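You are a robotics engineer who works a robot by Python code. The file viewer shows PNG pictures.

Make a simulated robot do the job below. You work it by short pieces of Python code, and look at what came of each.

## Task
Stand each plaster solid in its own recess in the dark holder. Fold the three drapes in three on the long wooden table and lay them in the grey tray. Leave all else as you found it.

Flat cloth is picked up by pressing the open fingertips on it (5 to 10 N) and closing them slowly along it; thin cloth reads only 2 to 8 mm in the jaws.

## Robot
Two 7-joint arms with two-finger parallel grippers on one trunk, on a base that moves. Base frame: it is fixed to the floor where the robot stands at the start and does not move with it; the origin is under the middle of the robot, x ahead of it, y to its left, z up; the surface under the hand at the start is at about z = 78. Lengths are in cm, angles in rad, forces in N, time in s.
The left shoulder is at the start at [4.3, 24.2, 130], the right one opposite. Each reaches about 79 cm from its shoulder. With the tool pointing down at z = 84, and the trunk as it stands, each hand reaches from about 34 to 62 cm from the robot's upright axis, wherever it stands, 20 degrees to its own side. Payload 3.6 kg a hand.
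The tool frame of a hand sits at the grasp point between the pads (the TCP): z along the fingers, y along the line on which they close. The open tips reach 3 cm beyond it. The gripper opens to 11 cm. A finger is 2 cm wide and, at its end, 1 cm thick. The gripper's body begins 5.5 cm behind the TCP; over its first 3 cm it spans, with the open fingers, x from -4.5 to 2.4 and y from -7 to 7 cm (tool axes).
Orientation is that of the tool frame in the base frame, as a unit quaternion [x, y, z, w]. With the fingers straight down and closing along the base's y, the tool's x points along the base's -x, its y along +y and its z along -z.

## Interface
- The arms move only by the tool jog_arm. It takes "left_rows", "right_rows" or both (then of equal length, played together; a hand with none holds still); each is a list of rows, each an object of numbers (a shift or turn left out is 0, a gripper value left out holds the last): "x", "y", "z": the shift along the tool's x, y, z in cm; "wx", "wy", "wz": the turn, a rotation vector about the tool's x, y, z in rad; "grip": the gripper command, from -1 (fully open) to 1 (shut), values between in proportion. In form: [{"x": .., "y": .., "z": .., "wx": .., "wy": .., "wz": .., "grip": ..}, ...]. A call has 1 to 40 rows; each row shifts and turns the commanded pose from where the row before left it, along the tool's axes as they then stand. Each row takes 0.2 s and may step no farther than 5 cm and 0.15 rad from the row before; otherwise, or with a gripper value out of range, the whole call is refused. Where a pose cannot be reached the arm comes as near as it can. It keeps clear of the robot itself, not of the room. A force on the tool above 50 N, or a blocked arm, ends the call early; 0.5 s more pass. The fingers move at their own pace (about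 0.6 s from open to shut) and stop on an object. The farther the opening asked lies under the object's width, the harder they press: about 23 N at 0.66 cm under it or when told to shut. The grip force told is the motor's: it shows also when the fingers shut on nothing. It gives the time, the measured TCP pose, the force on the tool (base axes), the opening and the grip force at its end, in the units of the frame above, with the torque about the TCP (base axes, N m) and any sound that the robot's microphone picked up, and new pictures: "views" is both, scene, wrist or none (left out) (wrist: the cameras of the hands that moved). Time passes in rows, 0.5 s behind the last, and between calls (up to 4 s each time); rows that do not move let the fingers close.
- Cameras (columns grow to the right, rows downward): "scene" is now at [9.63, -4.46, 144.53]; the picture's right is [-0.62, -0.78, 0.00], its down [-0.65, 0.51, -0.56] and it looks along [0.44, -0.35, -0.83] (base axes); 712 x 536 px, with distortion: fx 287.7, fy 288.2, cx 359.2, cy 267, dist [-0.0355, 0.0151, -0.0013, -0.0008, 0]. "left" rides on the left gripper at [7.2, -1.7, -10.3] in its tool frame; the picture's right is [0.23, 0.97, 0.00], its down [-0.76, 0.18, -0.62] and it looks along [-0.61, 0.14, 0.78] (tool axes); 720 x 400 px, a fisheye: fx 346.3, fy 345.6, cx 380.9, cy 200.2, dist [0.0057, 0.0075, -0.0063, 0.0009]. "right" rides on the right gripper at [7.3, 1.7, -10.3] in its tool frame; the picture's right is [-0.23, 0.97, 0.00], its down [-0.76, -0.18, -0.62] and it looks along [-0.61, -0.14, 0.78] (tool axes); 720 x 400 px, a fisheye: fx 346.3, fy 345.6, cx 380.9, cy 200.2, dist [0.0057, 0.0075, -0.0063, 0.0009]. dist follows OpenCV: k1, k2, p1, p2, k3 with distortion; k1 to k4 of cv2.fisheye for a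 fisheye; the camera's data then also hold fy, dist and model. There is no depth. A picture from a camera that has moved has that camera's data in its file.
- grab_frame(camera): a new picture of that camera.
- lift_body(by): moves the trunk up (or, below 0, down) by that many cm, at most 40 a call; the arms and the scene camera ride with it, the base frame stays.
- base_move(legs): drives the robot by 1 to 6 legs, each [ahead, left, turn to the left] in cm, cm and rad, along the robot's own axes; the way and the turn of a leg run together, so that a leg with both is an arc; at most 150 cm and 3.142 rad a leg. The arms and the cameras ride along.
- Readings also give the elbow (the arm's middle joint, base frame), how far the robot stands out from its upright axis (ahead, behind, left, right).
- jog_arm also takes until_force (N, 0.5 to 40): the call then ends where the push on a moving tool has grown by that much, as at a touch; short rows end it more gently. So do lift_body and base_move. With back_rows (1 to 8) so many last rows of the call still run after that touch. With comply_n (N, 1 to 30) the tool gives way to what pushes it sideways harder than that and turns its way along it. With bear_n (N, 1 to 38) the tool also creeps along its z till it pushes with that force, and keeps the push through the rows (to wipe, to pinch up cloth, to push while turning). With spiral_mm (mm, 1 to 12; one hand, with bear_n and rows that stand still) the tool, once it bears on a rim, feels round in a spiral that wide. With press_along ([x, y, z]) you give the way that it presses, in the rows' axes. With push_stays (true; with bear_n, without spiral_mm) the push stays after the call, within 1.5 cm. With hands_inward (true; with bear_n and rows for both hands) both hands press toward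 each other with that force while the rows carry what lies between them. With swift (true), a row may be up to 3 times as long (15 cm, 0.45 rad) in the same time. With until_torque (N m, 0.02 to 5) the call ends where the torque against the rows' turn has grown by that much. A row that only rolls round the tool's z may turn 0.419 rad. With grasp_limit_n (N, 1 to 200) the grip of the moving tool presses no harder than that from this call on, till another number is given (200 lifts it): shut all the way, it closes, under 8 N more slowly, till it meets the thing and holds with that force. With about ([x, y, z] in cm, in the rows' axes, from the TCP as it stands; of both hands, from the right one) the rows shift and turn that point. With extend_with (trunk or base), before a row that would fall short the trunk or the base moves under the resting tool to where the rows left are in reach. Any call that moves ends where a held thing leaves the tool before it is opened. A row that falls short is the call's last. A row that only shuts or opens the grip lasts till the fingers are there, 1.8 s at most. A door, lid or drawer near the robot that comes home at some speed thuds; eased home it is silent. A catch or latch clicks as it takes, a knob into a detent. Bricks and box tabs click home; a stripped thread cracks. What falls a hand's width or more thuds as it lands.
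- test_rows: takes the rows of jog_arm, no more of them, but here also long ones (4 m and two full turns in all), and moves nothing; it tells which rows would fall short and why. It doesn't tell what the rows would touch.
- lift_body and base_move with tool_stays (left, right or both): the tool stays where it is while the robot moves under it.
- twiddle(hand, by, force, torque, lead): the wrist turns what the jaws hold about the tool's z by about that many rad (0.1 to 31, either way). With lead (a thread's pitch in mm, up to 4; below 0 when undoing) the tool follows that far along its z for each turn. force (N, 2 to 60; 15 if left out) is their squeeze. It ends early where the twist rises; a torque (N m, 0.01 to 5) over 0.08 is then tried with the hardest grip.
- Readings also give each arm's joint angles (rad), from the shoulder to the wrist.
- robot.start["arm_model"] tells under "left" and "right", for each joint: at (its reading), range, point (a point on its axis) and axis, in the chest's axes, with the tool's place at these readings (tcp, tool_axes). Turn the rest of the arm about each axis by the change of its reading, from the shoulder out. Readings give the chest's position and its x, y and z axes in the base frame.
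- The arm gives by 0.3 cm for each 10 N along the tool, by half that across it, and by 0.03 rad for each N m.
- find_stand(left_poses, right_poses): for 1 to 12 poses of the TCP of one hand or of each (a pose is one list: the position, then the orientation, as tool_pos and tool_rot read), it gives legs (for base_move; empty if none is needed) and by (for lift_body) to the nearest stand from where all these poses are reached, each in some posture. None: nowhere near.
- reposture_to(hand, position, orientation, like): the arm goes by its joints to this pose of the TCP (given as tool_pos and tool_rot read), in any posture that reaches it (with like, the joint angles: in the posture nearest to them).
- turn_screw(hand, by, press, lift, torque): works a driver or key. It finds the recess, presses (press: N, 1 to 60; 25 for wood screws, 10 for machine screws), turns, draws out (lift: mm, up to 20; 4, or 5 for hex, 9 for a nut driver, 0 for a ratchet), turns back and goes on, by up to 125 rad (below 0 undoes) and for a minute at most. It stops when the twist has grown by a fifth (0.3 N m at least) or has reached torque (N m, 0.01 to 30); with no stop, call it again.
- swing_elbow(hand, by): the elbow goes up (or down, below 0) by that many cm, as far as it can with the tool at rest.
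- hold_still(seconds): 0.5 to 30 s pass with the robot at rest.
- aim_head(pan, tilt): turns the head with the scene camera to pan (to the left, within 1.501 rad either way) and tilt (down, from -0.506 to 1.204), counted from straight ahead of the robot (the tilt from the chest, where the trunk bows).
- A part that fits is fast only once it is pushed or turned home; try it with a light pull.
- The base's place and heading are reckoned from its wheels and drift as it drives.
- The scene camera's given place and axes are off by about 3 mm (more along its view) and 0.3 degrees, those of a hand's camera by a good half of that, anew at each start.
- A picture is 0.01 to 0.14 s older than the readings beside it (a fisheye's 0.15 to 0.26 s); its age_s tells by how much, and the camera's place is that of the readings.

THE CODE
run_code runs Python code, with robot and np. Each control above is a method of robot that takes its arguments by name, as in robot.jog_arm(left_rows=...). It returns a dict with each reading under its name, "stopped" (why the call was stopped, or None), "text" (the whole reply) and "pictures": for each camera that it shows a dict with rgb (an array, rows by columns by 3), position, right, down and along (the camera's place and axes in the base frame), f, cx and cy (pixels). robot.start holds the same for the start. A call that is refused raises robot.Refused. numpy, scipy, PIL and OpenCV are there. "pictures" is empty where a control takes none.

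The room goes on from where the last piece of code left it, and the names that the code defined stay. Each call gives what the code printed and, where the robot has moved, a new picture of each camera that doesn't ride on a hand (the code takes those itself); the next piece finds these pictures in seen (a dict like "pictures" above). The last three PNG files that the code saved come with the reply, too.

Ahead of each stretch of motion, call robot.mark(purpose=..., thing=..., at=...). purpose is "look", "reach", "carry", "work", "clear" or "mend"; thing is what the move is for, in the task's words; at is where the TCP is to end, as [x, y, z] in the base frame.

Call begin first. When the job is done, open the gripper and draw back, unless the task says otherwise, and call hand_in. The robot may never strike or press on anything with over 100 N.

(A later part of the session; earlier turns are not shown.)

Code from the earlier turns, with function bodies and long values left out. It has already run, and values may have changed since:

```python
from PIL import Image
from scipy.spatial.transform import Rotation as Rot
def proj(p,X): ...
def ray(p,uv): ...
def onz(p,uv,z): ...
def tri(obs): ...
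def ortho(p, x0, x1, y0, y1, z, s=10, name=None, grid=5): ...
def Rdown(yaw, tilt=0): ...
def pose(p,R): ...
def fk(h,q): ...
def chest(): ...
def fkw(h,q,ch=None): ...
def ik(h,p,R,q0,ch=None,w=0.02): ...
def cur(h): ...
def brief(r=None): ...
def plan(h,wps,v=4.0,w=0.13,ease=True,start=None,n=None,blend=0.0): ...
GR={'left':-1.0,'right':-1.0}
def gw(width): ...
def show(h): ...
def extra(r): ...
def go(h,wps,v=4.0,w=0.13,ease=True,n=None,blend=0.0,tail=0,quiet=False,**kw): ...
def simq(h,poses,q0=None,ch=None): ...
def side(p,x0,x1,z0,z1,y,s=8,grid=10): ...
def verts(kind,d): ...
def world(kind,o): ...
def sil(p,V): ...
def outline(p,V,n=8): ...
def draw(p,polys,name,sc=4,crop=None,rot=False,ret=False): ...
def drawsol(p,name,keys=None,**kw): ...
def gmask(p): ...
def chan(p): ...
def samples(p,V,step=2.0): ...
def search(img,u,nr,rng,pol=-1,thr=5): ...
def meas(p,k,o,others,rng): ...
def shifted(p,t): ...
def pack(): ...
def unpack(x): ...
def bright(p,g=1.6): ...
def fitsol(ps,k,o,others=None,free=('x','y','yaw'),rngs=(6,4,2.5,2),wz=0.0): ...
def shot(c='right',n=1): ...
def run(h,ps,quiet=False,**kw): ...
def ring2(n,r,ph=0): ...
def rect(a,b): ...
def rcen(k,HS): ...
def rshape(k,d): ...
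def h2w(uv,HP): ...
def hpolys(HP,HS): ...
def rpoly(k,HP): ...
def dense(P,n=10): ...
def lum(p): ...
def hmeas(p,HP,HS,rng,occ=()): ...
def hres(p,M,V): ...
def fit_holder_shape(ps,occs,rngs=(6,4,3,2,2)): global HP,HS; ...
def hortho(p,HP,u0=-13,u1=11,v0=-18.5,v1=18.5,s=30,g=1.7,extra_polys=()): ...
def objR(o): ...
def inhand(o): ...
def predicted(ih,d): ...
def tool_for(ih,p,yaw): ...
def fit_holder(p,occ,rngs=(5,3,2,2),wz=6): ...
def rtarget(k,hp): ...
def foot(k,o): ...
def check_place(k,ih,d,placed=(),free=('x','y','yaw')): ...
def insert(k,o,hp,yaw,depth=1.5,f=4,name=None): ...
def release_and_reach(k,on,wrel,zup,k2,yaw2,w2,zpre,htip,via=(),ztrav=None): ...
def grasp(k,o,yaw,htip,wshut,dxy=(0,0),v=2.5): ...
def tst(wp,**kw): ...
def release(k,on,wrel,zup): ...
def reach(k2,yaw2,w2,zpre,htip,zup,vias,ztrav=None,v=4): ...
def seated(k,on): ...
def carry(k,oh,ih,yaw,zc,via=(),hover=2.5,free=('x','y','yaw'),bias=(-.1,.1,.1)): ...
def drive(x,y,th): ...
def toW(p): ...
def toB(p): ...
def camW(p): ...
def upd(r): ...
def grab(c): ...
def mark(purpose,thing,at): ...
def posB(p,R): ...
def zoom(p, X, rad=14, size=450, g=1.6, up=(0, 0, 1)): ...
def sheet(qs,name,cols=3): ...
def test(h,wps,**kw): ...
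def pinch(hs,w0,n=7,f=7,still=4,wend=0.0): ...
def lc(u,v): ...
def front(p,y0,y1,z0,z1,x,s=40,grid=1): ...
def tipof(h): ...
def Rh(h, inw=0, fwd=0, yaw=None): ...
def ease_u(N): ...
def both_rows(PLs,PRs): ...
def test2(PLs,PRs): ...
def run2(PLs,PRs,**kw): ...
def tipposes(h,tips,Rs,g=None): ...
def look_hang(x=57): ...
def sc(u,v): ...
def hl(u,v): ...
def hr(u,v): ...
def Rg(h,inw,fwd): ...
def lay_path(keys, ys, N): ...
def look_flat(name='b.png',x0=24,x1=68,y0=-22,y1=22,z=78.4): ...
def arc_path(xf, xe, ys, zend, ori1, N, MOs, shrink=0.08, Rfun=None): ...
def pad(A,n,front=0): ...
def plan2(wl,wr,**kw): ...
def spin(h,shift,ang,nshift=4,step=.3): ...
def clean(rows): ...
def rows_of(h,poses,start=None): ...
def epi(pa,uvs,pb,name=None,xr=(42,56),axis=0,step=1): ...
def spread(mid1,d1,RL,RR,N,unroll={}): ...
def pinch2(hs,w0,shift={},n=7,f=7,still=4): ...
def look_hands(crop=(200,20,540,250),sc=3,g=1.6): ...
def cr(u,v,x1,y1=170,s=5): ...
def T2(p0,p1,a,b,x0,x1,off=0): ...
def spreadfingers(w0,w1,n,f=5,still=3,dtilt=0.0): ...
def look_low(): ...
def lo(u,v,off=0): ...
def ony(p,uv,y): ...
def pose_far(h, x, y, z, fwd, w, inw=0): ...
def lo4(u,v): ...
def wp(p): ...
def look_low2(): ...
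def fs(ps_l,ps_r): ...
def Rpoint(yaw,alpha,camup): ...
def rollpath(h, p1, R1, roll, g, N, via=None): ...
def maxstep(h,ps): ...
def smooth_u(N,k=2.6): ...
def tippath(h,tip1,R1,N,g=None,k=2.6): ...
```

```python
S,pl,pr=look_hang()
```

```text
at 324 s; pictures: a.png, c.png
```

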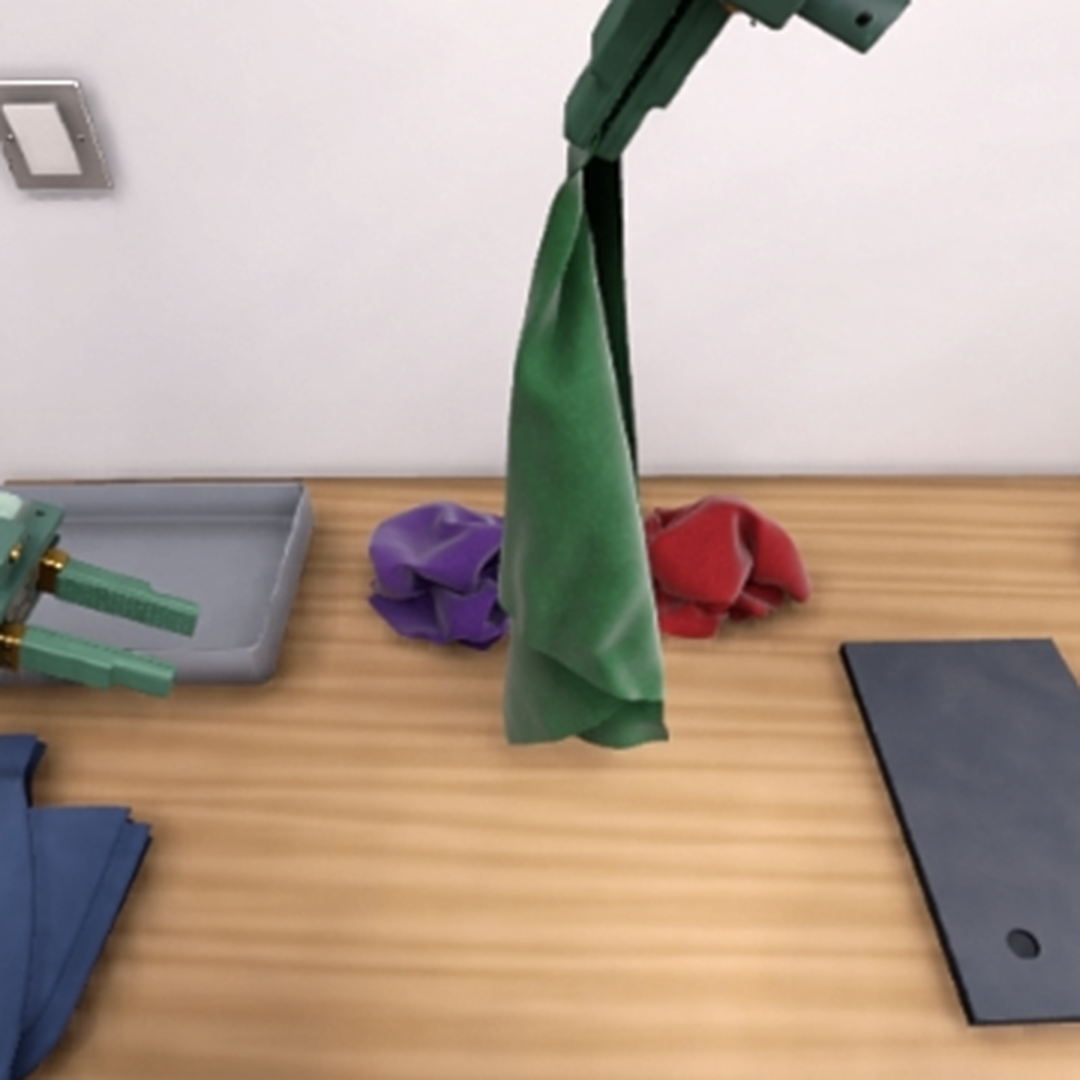

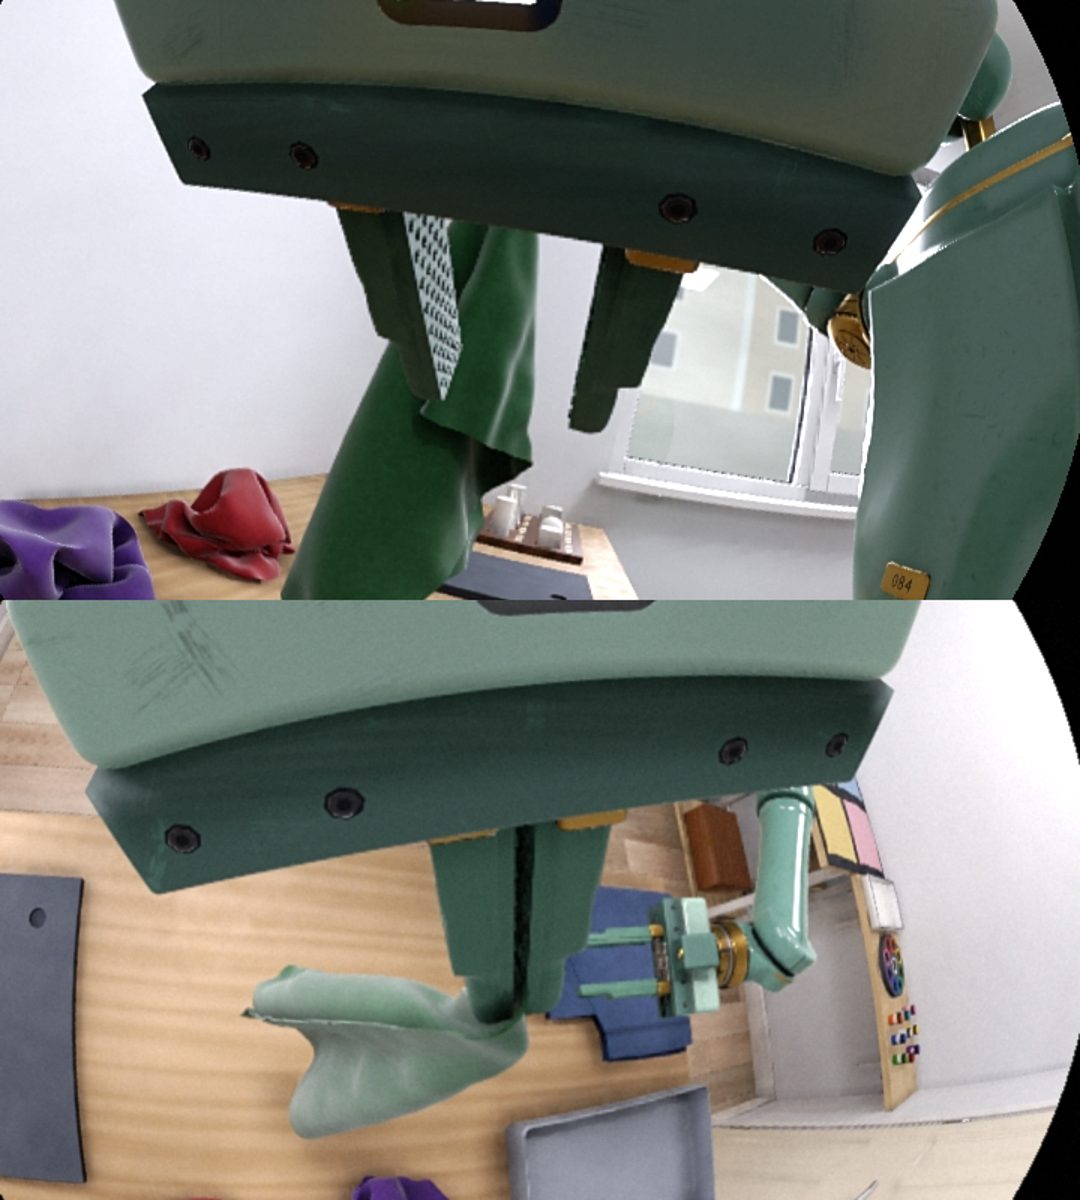

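```python
ok=[]
for psi,a,b,tip in[(2.3,0,.4,[48,-3,126]),(2.3,-.05,.3,[48,-3,126]),(2.3,.1,.4,[42,-8,126]),(2.3,.1,.4,[50,-8,126]),(2.3,.1,.4,[48,4,126]),(2.3,.1,.4,[54,0,126]),(2.3,.1,.1,[48,-3,126]),(2.3,.1,.6,[48,-3,126]),(2.3,-.15,.3,[48,-3,126]),(2.3,.1,-.2,[48,-3,126])]:
    R1=Rot.from_euler('z',psi)*Rh('right',a,b);ps=tippath('right',tip,R1,12)
    t=robot.test_rows(right_rows=rows_of('right',ps))['text'];print(psi,a,b,tip,R1.apply([0,0,1]).round(2),t[:140])
```

```text
2.3 0 0.4 [48, -3, 126] [-0.26  0.29 -0.92] right hand would fall short: row 10, 11 (row 10: joint 5 at its end (1 is at the shoulder); short by 0.2 cm and 0.087 rad; another posture o
2.3 -0.05 0.3 [48, -3, 126] [-0.16  0.25 -0.95] right hand would fall short: row 11 (row 11: joint 5 at its end (1 is at the shoulder); short by 0.2 cm and 0.07 rad; another posture of the
2.3 0.1 0.4 [42, -8, 126] [-0.33  0.22 -0.92] right hand would fall short: row 8, 9, 10, 11, 12 (row 8: joint 5 at its end (1 is at the shoulder); short by 0.5 cm and 0.052 rad; another 
2.3 0.1 0.4 [50, -8, 126] [-0.33  0.22 -0.92] right hand would fall short: row 9, 10, 11 (row 9: joint 5 at its end (1 is at the shoulder); short by 0.4 cm and 0.087 rad; another posture
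2.3 0.1 0.4 [48, 4, 126] [-0.33  0.22 -0.92] right hand would fall short: row 10, 11 (row 10: joint 5 at its end (1 is at the shoulder); short by 0.8 cm and 0.087 rad; another posture o
2.3 0.1 0.4 [54, 0, 126] [-0.33  0.22 -0.92] right hand would fall short: row 10, 11 (row 10: joint 5 at its end (1 is at the shoulder); short by 0.5 cm and 0.087 rad; no clear posture 
2.3 0.1 0.1 [48, -3, 126] [-0.14  0.01 -0.99] right hand would fall short: row 9, 10, 11 (row 9: joint 5 at its end (1 is at the shoulder); short by 0.2 cm and 0.052 rad; another posture
2.3 0.1 0.6 [48, -3, 126] [-0.45  0.35 -0.82] right hand would fall short: row 9, 10, 11 (row 9: joint 5 at its end (1 is at the shoulder); short by 0.2 cm and 0.087 rad; another posture
2.3 -0.15 0.3 [48, -3, 126] [-0.08  0.32 -0.94] every row is in reach
2.3 0.1 -0.2 [48, -3, 126] [ 0.06 -0.21 -0.98] right hand would fall short: row 10, 11 (row 10: joint 5 at its end (1 is at the shoulder); short by 0.4 cm and 0.087 rad; another posture o
at 324 s; pictures: scene
```

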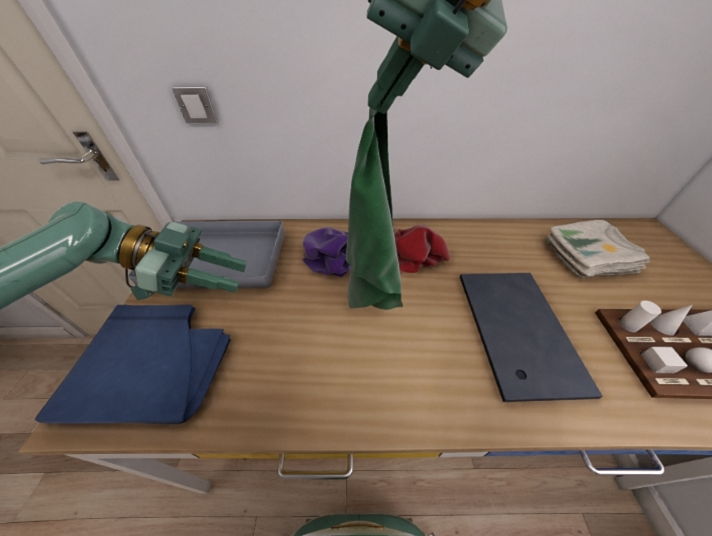

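```python
for psi,a,b,tip in[(2.5,-.15,.3,[48,-2,126]),(2.3,-.15,.3,[48,-3,126])]:
    R1=Rot.from_euler('z',psi)*Rh('right',a,b);ps=tippath('right',tip,R1,12)
    t=robot.test_rows(right_rows=rows_of('right',ps))['text'];print(psi,a,b,tip,t[:150],maxstep('right',ps))
    if 'every row' in t: run('right',ps);break
```

```text
2.5 -0.15 0.3 [48, -2, 126] every row is in reach (np.float64(0.09248437270830125), np.float64(0.24923602731661829))
t 326.7 stop None right pos [48.6, -3.09, 128.94] rot [0.8949, 0.4129, 0.011, -0.169] F [-0.05, -0.41, -0.6] T [0.05, 0.01, -0.03] w 0.18 gf 22.5 q [1.976, 0.223, -1.164, 1.171, 2.859, -2.402, -1.944] elb [35.71, -28.66, 131.91] chest [4.37, -0.21, 122.24]
  >> right joints allow a turn about the tool's z of: [5.061, -1.047]
at 327 s; pictures: scene
```

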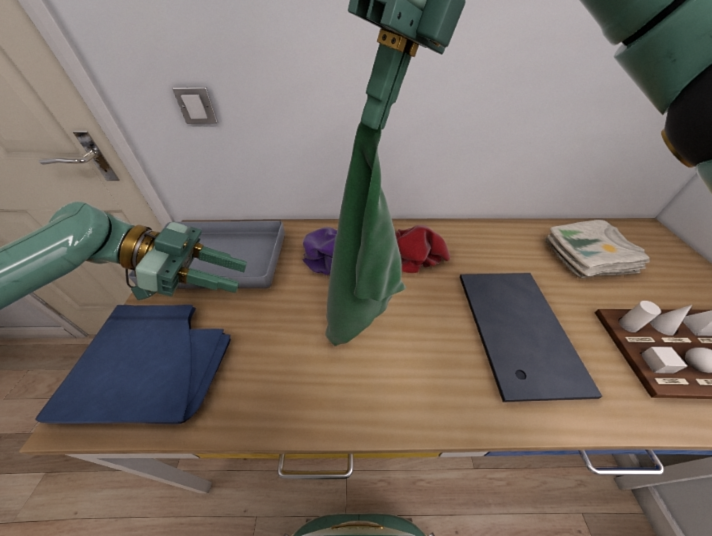

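```python
S,pl,pr=look_hang()
```

```text
at 328 s; pictures: a.png, c.png
```

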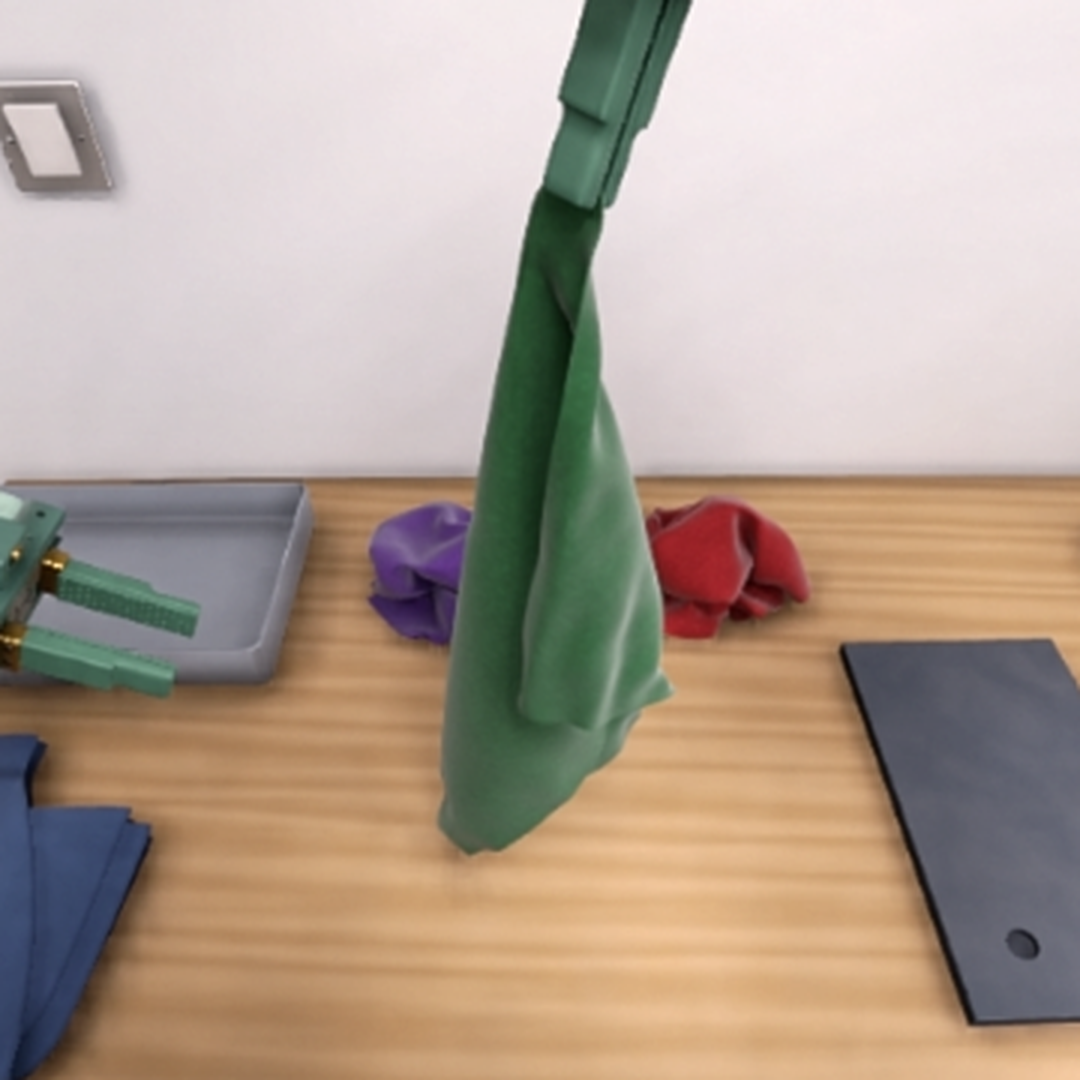

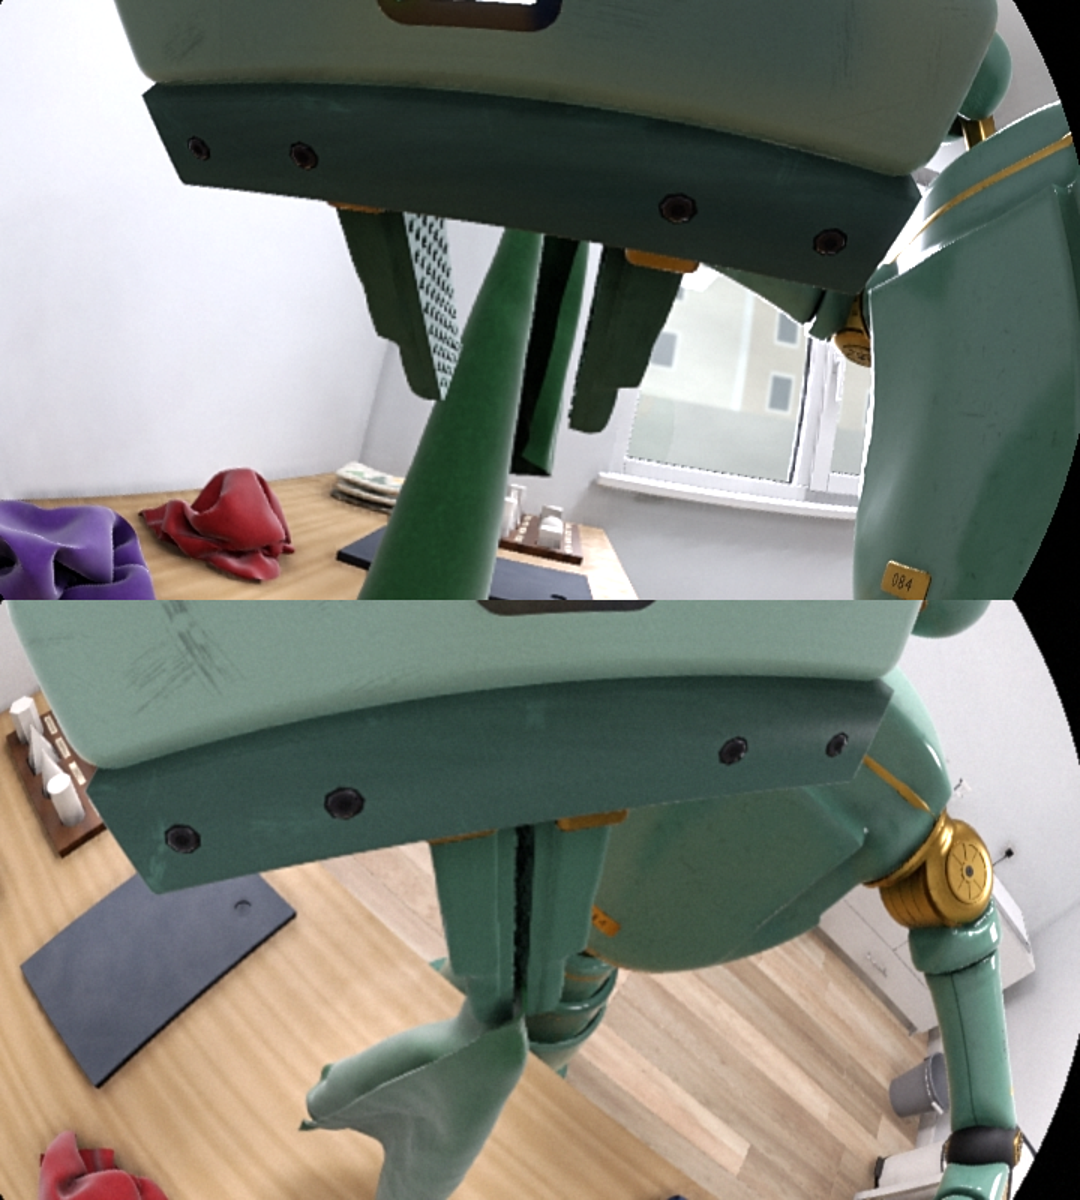

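```python
S=shot('scene',6);pl=shot('left',4)
Image.fromarray(bright(S,1.9)['rgb'][240:340,320:410]).resize((900,1000),Image.LANCZOS).save('a.png')
Image.fromarray(bright(pl,3.5)['rgb'][60:200,320:440][::-1,::-1]).resize((840,980),Image.LANCZOS).save('c.png')
```

```text
at 329 s; pictures: a.png, c.png
```

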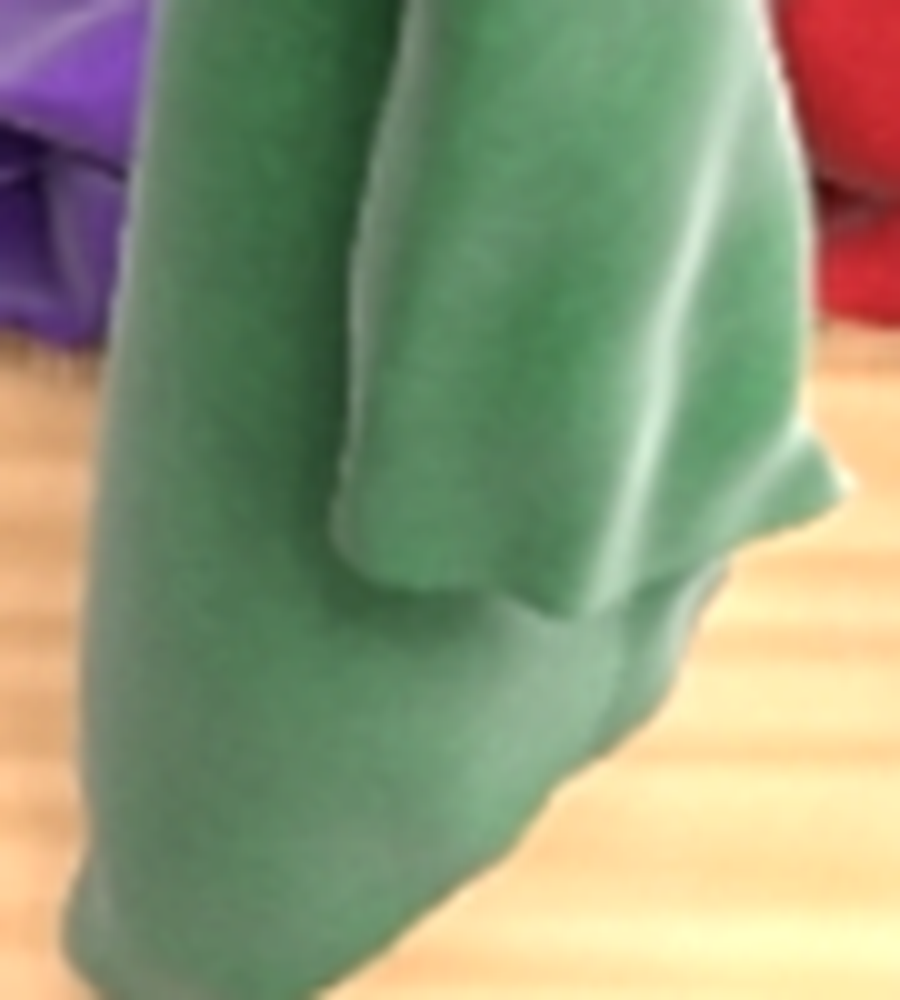

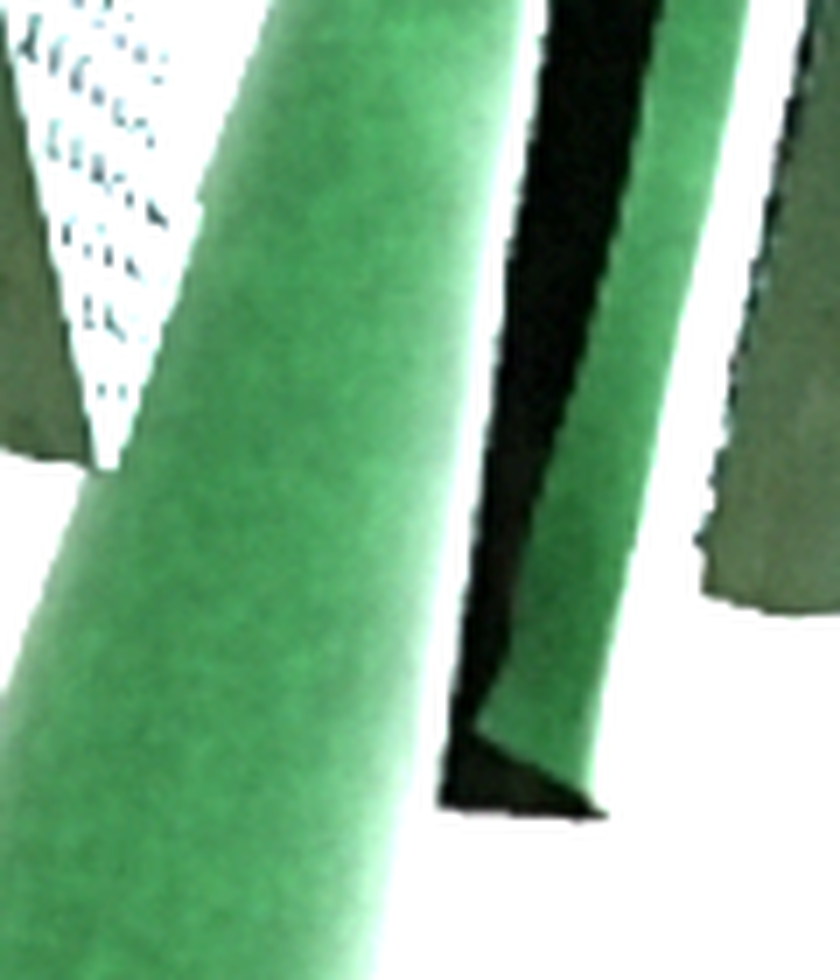

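```python
s10=lambda u,v:(320+u/10-.45,240+v/10-.45);l7=lambda u,v:(439.5-u/7+.4,199.5-v/7+.4)
print('bend',tri([(S,s10(350,572)),(pl,l7(588,793))]))
print('D?',tri([(S,s10(333,520)),(pl,l7(476,731))]))
for y in(1,2,3): print(y,'D',ony(pl,l7(476,731),y).round(2),proj(S,ony(pl,l7(476,731),y))[0]*10-[3200,2400])
for y in(0,2,4): print(y,'lobe edge',ony(pl,l7(447,731),y).round(2),ony(pl,l7(505,300),y).round(2))
print('edge above',ony(pl,l7(515,600),1.5).round(2),ony(pl,l7(600,300),1).round(2),ony(pl,l7(675,300),1).round(2))
print(pl['position'])
```

```text
bend (array([45.353,  0.569, 99.087]), [array([ 0. , -0.5]), array([-0.7, -0.8])])
D? (array([46.735,  0.883, 99.397]), [array([-0. , -2.7]), array([-3.1, -3.8])])
1 D [47.1   1.   99.71] [321.64  460.475]
2 D [47.04  2.   99.76] [263.785 460.902]
3 D [46.98  3.   99.82] [205.74  461.323]
0 lobe edge [47.56  0.   99.56] [ 48.03   0.   105.77]
2 lobe edge [47.42  2.   99.68] [ 47.86   2.   105.54]
4 lobe edge [47.27  4.   99.81] [ 47.69   4.   105.3 ]
edge above [ 46.92   1.5  101.59] [ 46.65   1.   105.91] [ 45.62   1.   106.11]
[ 45.09   34.486 101.69 ]
at 329 s; pictures: none, as the robot has not moved
```

```python
RD=Rh('left',1.2,0,-np.pi/2-.2);print(RD.apply([0,0,1]),RD.apply([0,1,0]))
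def farpose(R,tip,w):
    yd=R.apply([0,1,0]);yd=yd*np.sign(yd[0]);return (np.array(tip,float)-yd*w/2-R.apply([0,0,3]),R,gw(w))
wl=[farpose(RD,[45.3,9,101.2],3.0),farpose(RD,[44.9,3.0,100.0],3.0),farpose(RD,[49.6,2.6,100.0],5.5)]
ps=plan('left',wl[:2],v=3,blend=.6);GR0=GR['left'];GR['left']=gw(3.0);ps+=plan('left',wl[2:],start=ps[-1][:2],v=.8);GR['left']=GR0
t=robot.test_rows(left_rows=rows_of('left',ps))['text'];print(len(ps),t[:200],maxstep('left',ps))
def look_D():
    S=shot('scene',4);pl=shot('left',3)
    Image.fromarray(bright(S,1.9)['rgb'][240:340,310:410]).resize((1000,1000),Image.LANCZOS).save('a.png')
    Image.fromarray(bright(pl,3)['rgb'][20:220,260:500][::-1,::-1]).resize((1200,1000),Image.LANCZOS).save('c.png');return S,pl
if 'every row' in t:
    mark('reach','green drape',ps[-1][0]);run('left',ps);S,pl=look_D()
```

```text
[-0.185 -0.913 -0.362] [ 0.98  -0.199 -0.   ]
14 every row is in reach (np.float64(0.051035885734892567), np.float64(2.535955791920442))
t 332.4 stop None left pos [47.5, 5.86, 101.07] rot [0.6365, 0.5225, -0.4397, 0.3584] F [0.05, -0.4, -0.6] T [-0.07, 0.03, -0.03] w 5.59 gf 0.0 q [1.061, 0.667, -1.087, 1.557, 2.564, -1.262, -0.948] elb [28.18, 41.26, 107.81] chest [4.41, -0.2, 122.28]
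  >> left joints allow a turn about the tool's z of: [2.967, -4.189]
at 333 s; pictures: scene, a.png, c.png
```

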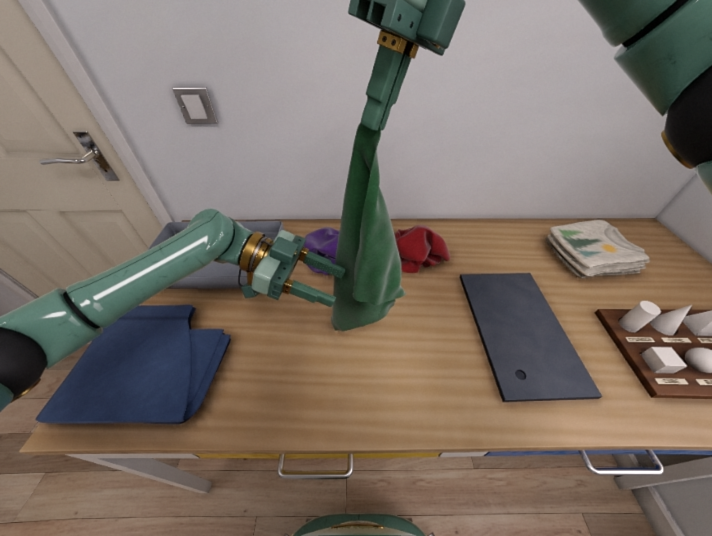

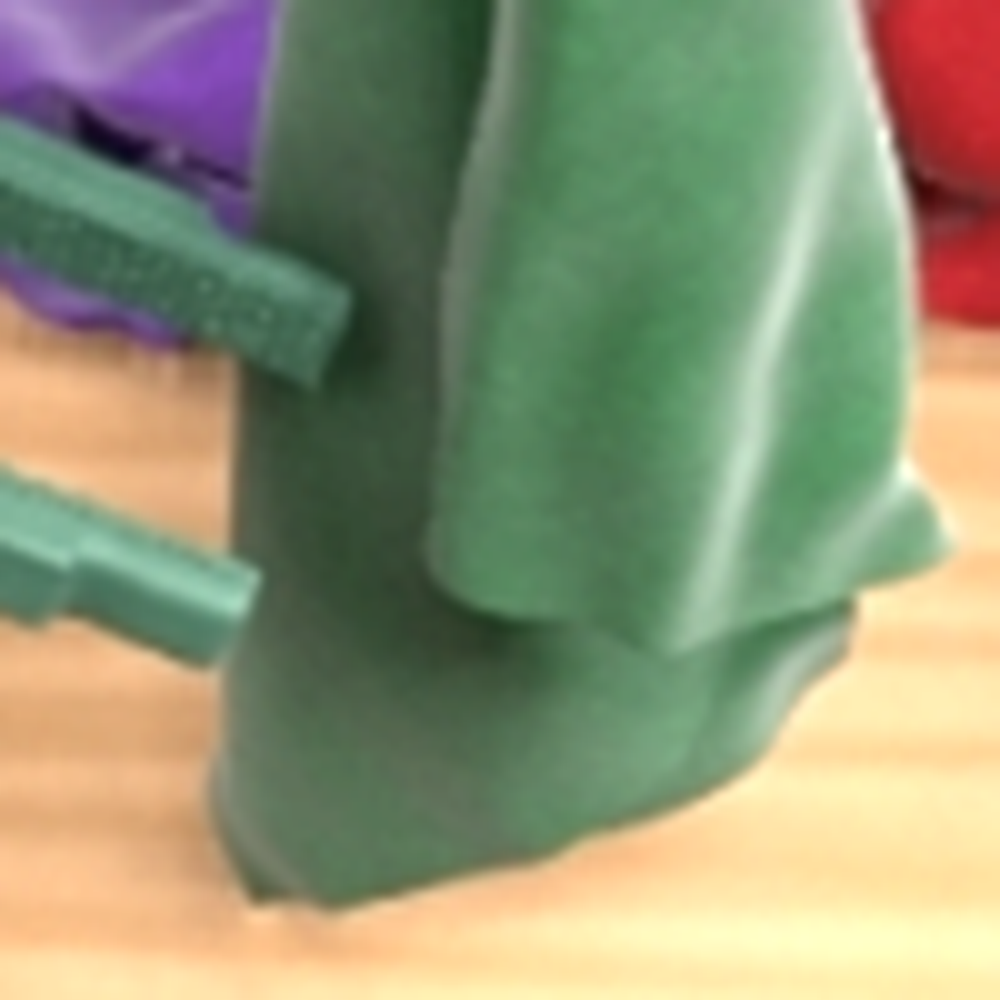

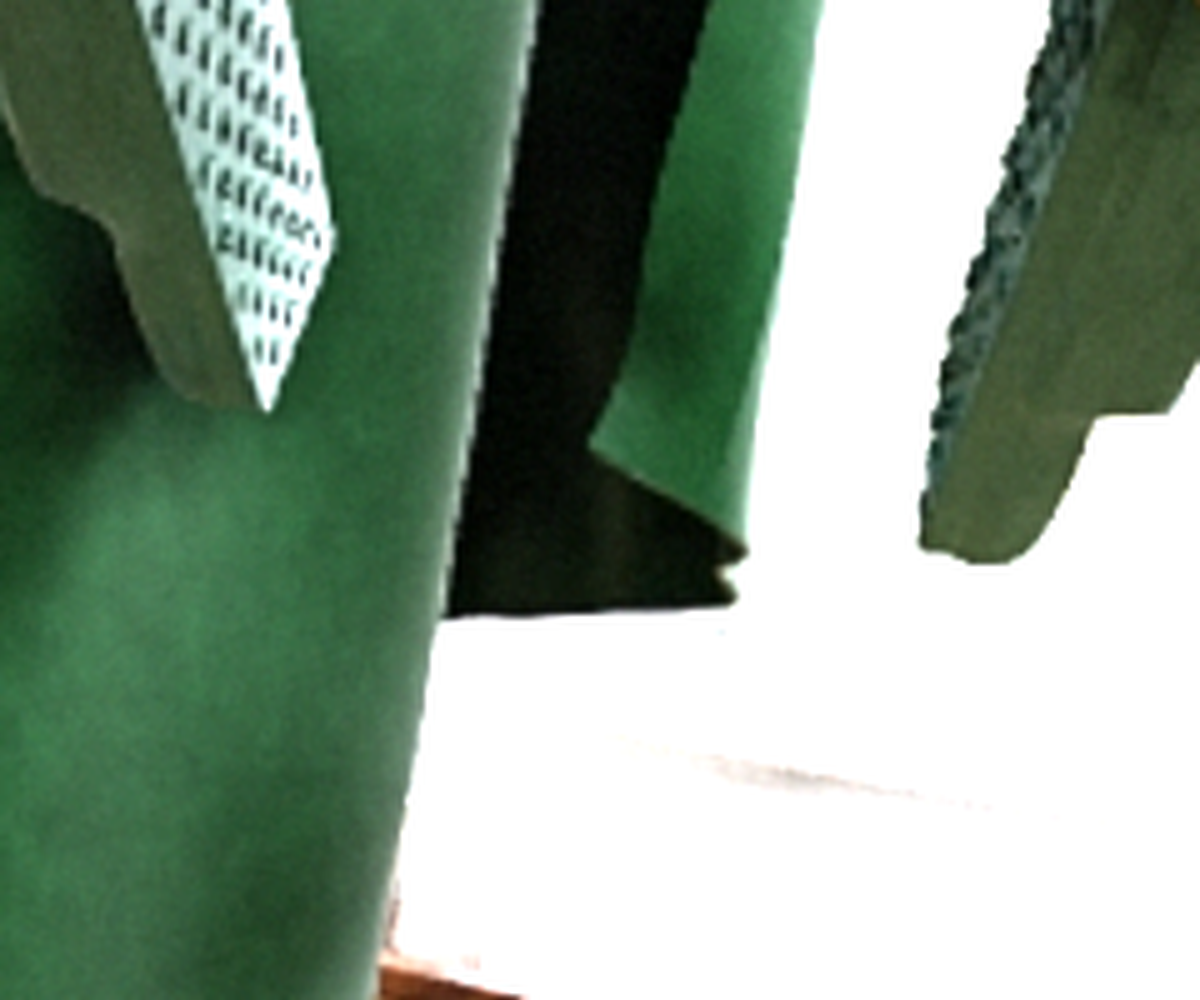

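```python
s10=lambda u,v:(310+u/10-.45,240+v/10-.45);l5=lambda u,v:(499.5-u/5+.4,219.5-v/5+.4)
print('bend',tri([(S,s10(445,590)),(pl,l5(745,548))]))
for y in(0,.5,1): print(y,'D',ony(pl,l5(590,442),y).round(2),'above',ony(pl,l5(635,320),y).round(2))
for y in(-3,-1,1): print(y,'lobe edge',ony(pl,l5(468,442),y).round(2))
print(pl['position'])
```

```text
bend (array([44.858,  0.652, 99.016]), [array([-0. ,  0.3]), array([0.7, 0.8])])
0 D [46.55  0.   99.77] above [ 46.36   0.   101.16]
0.5 D [46.59  0.5  99.72] above [ 46.41   0.5  101.07]
1 D [46.64  1.   99.67] above [ 46.46   1.   100.99]
-3 lobe edge [47.74 -3.   99.72]
-1 lobe edge [47.78 -1.   99.56]
1 lobe edge [47.82  1.   99.4 ]
[48.183 18.23  97.99 ]
at 333 s; pictures: none, as the robot has not moved
```

```python
K=[(49.0,2.2,5.0),(48.0,1.6,4.4),(47.3,.7,3.8),(47.15,-.4,3.6),(47.1,-1.3,3.5),(46.8,-1.3,3.2),(46.3,-.9,2.7),(45.8,-.2,2.1),(45.5,.2,1.7)]
ps=[farpose(RD,[x,y,99.65],w) for x,y,w in K]
t=robot.test_rows(left_rows=rows_of('left',ps))['text'];print(t[:200])
if 'every row' in t:
    mark('reach','green drape',ps[-1][0]);run('left',ps);S,pl=look_D()
```

```text
every row is in reach
t 335.6 stop None left pos [45.25, 3.14, 100.74] rot [0.6415, 0.5207, -0.4357, 0.357] F [0.24, -0.27, -0.5] T [-0.06, 0.03, -0.05] w 1.69 gf 0.0 q [1.056, 0.658, -1.129, 1.66, 2.466, -1.147, -0.916] elb [28.22, 40.97, 107.4] chest [4.43, -0.21, 122.18]
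  >> left joints allow a turn about the tool's z of: [2.967, -4.189]
at 336 s; pictures: scene, a.png, c.png
```

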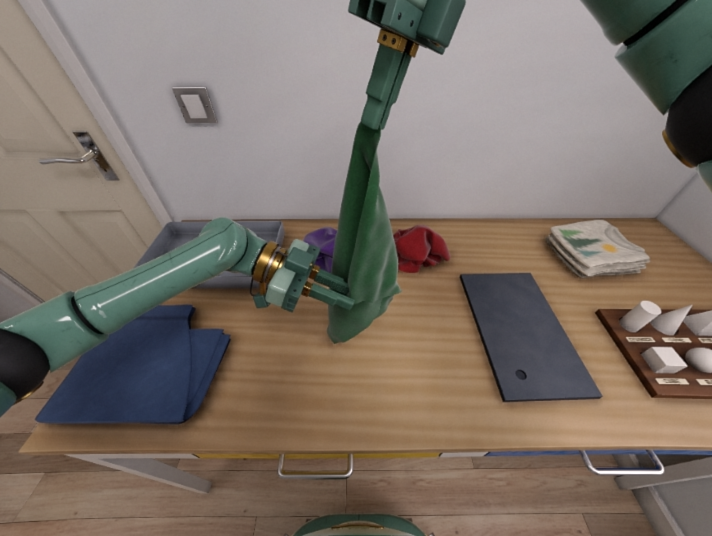

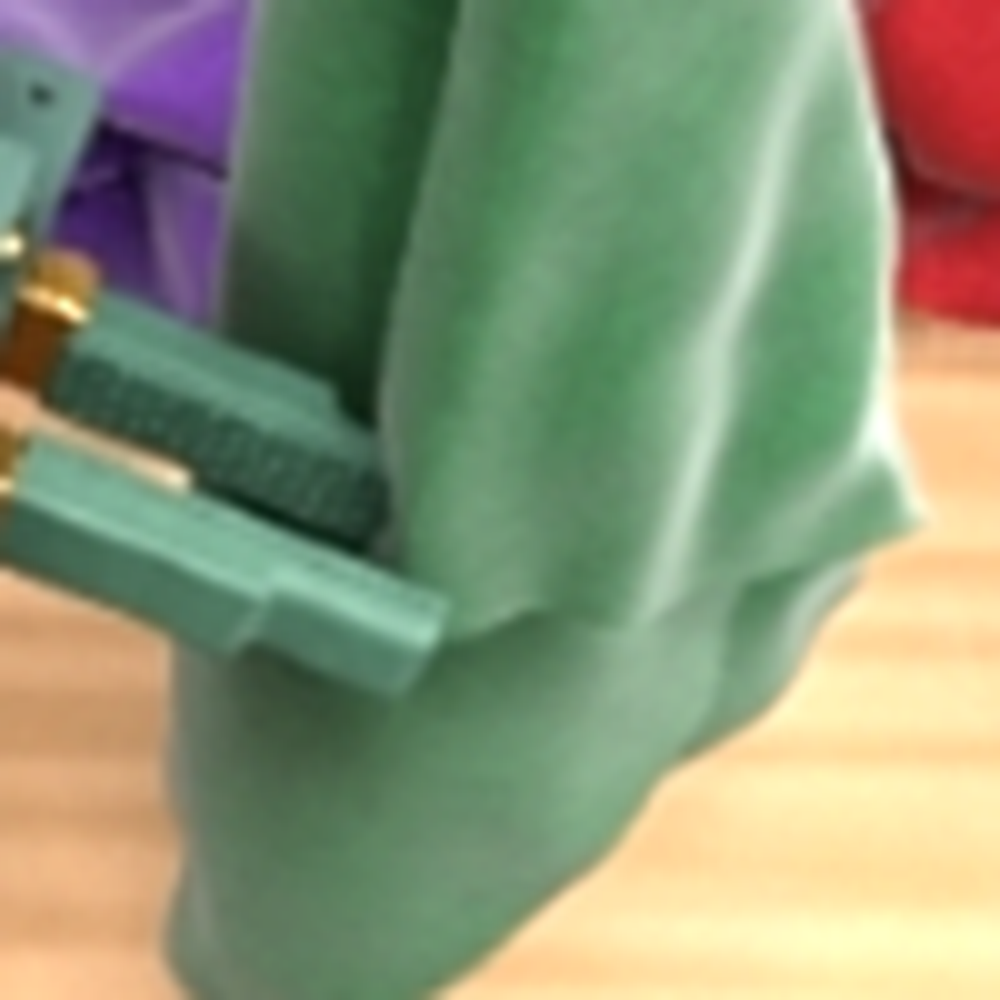

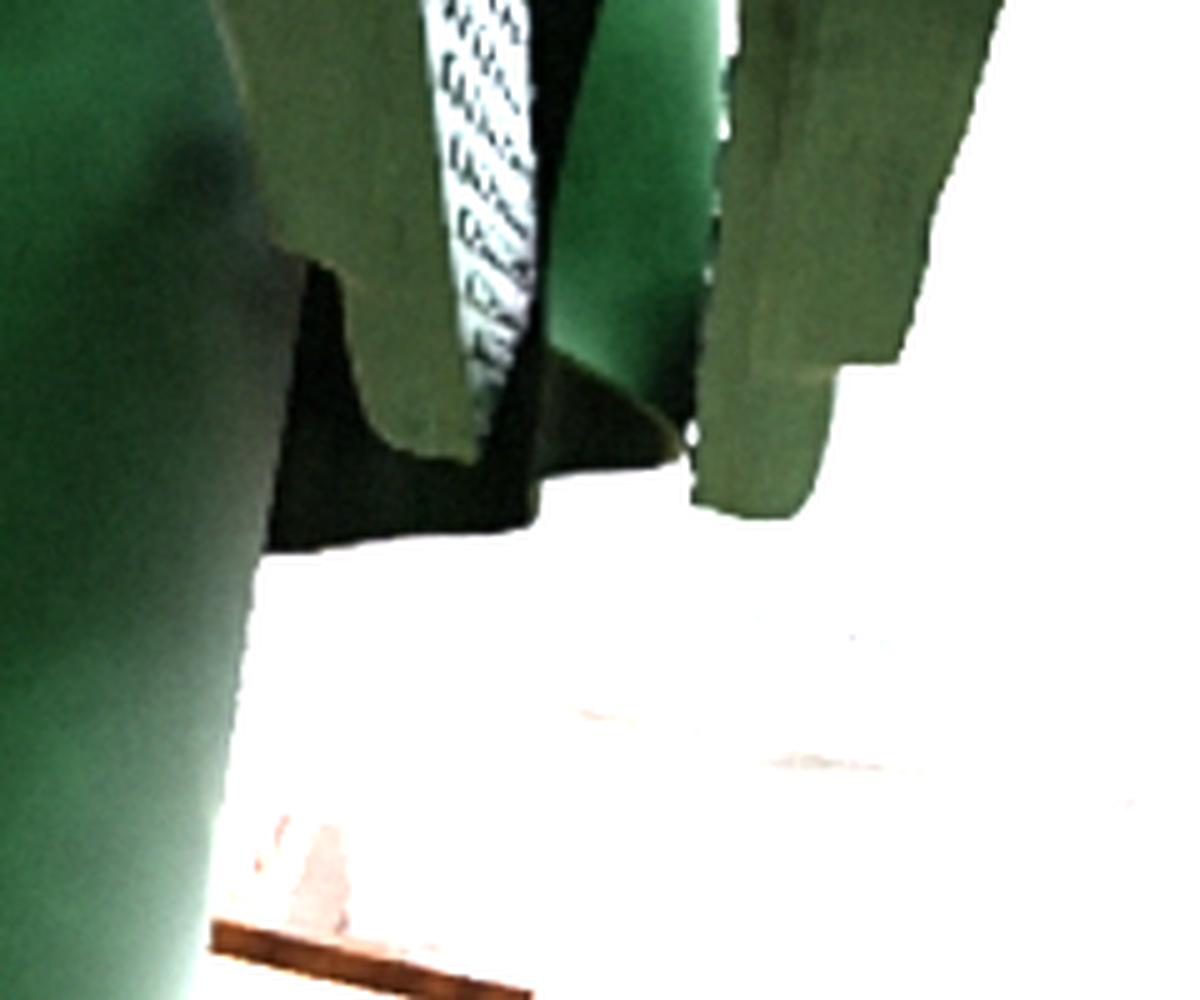

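```python
K=[(45.2,.2,1.1),(44.9,.2,.5),(44.7,.2,0),(44.7,.2,0)]
ps=[farpose(RD,[x,y,99.65],w) for x,y,w in K]
mark('reach','green drape',ps[-1][0]);run('left',ps);S,pl=look_D()
print(np.linalg.norm(tipof('left')-tipof('right')))
```

```text
t 341.8 stop None left pos [45.22, 2.96, 100.72] rot [0.6385, 0.5247, -0.4337, 0.359] F [0.24, -0.27, -0.3] T [-0.08, 0.04, -0.03] w 0.91 gf 23.4 q [1.052, 0.658, -1.129, 1.667, 2.452, -1.131, -0.908] elb [28.23, 40.97, 107.28] chest [4.43, -0.21, 122.18]
  >> left joints allow a turn about the tool's z of: [2.967, -4.189]
26.7349129798489
at 342 s; pictures: scene, a.png, c.png
```

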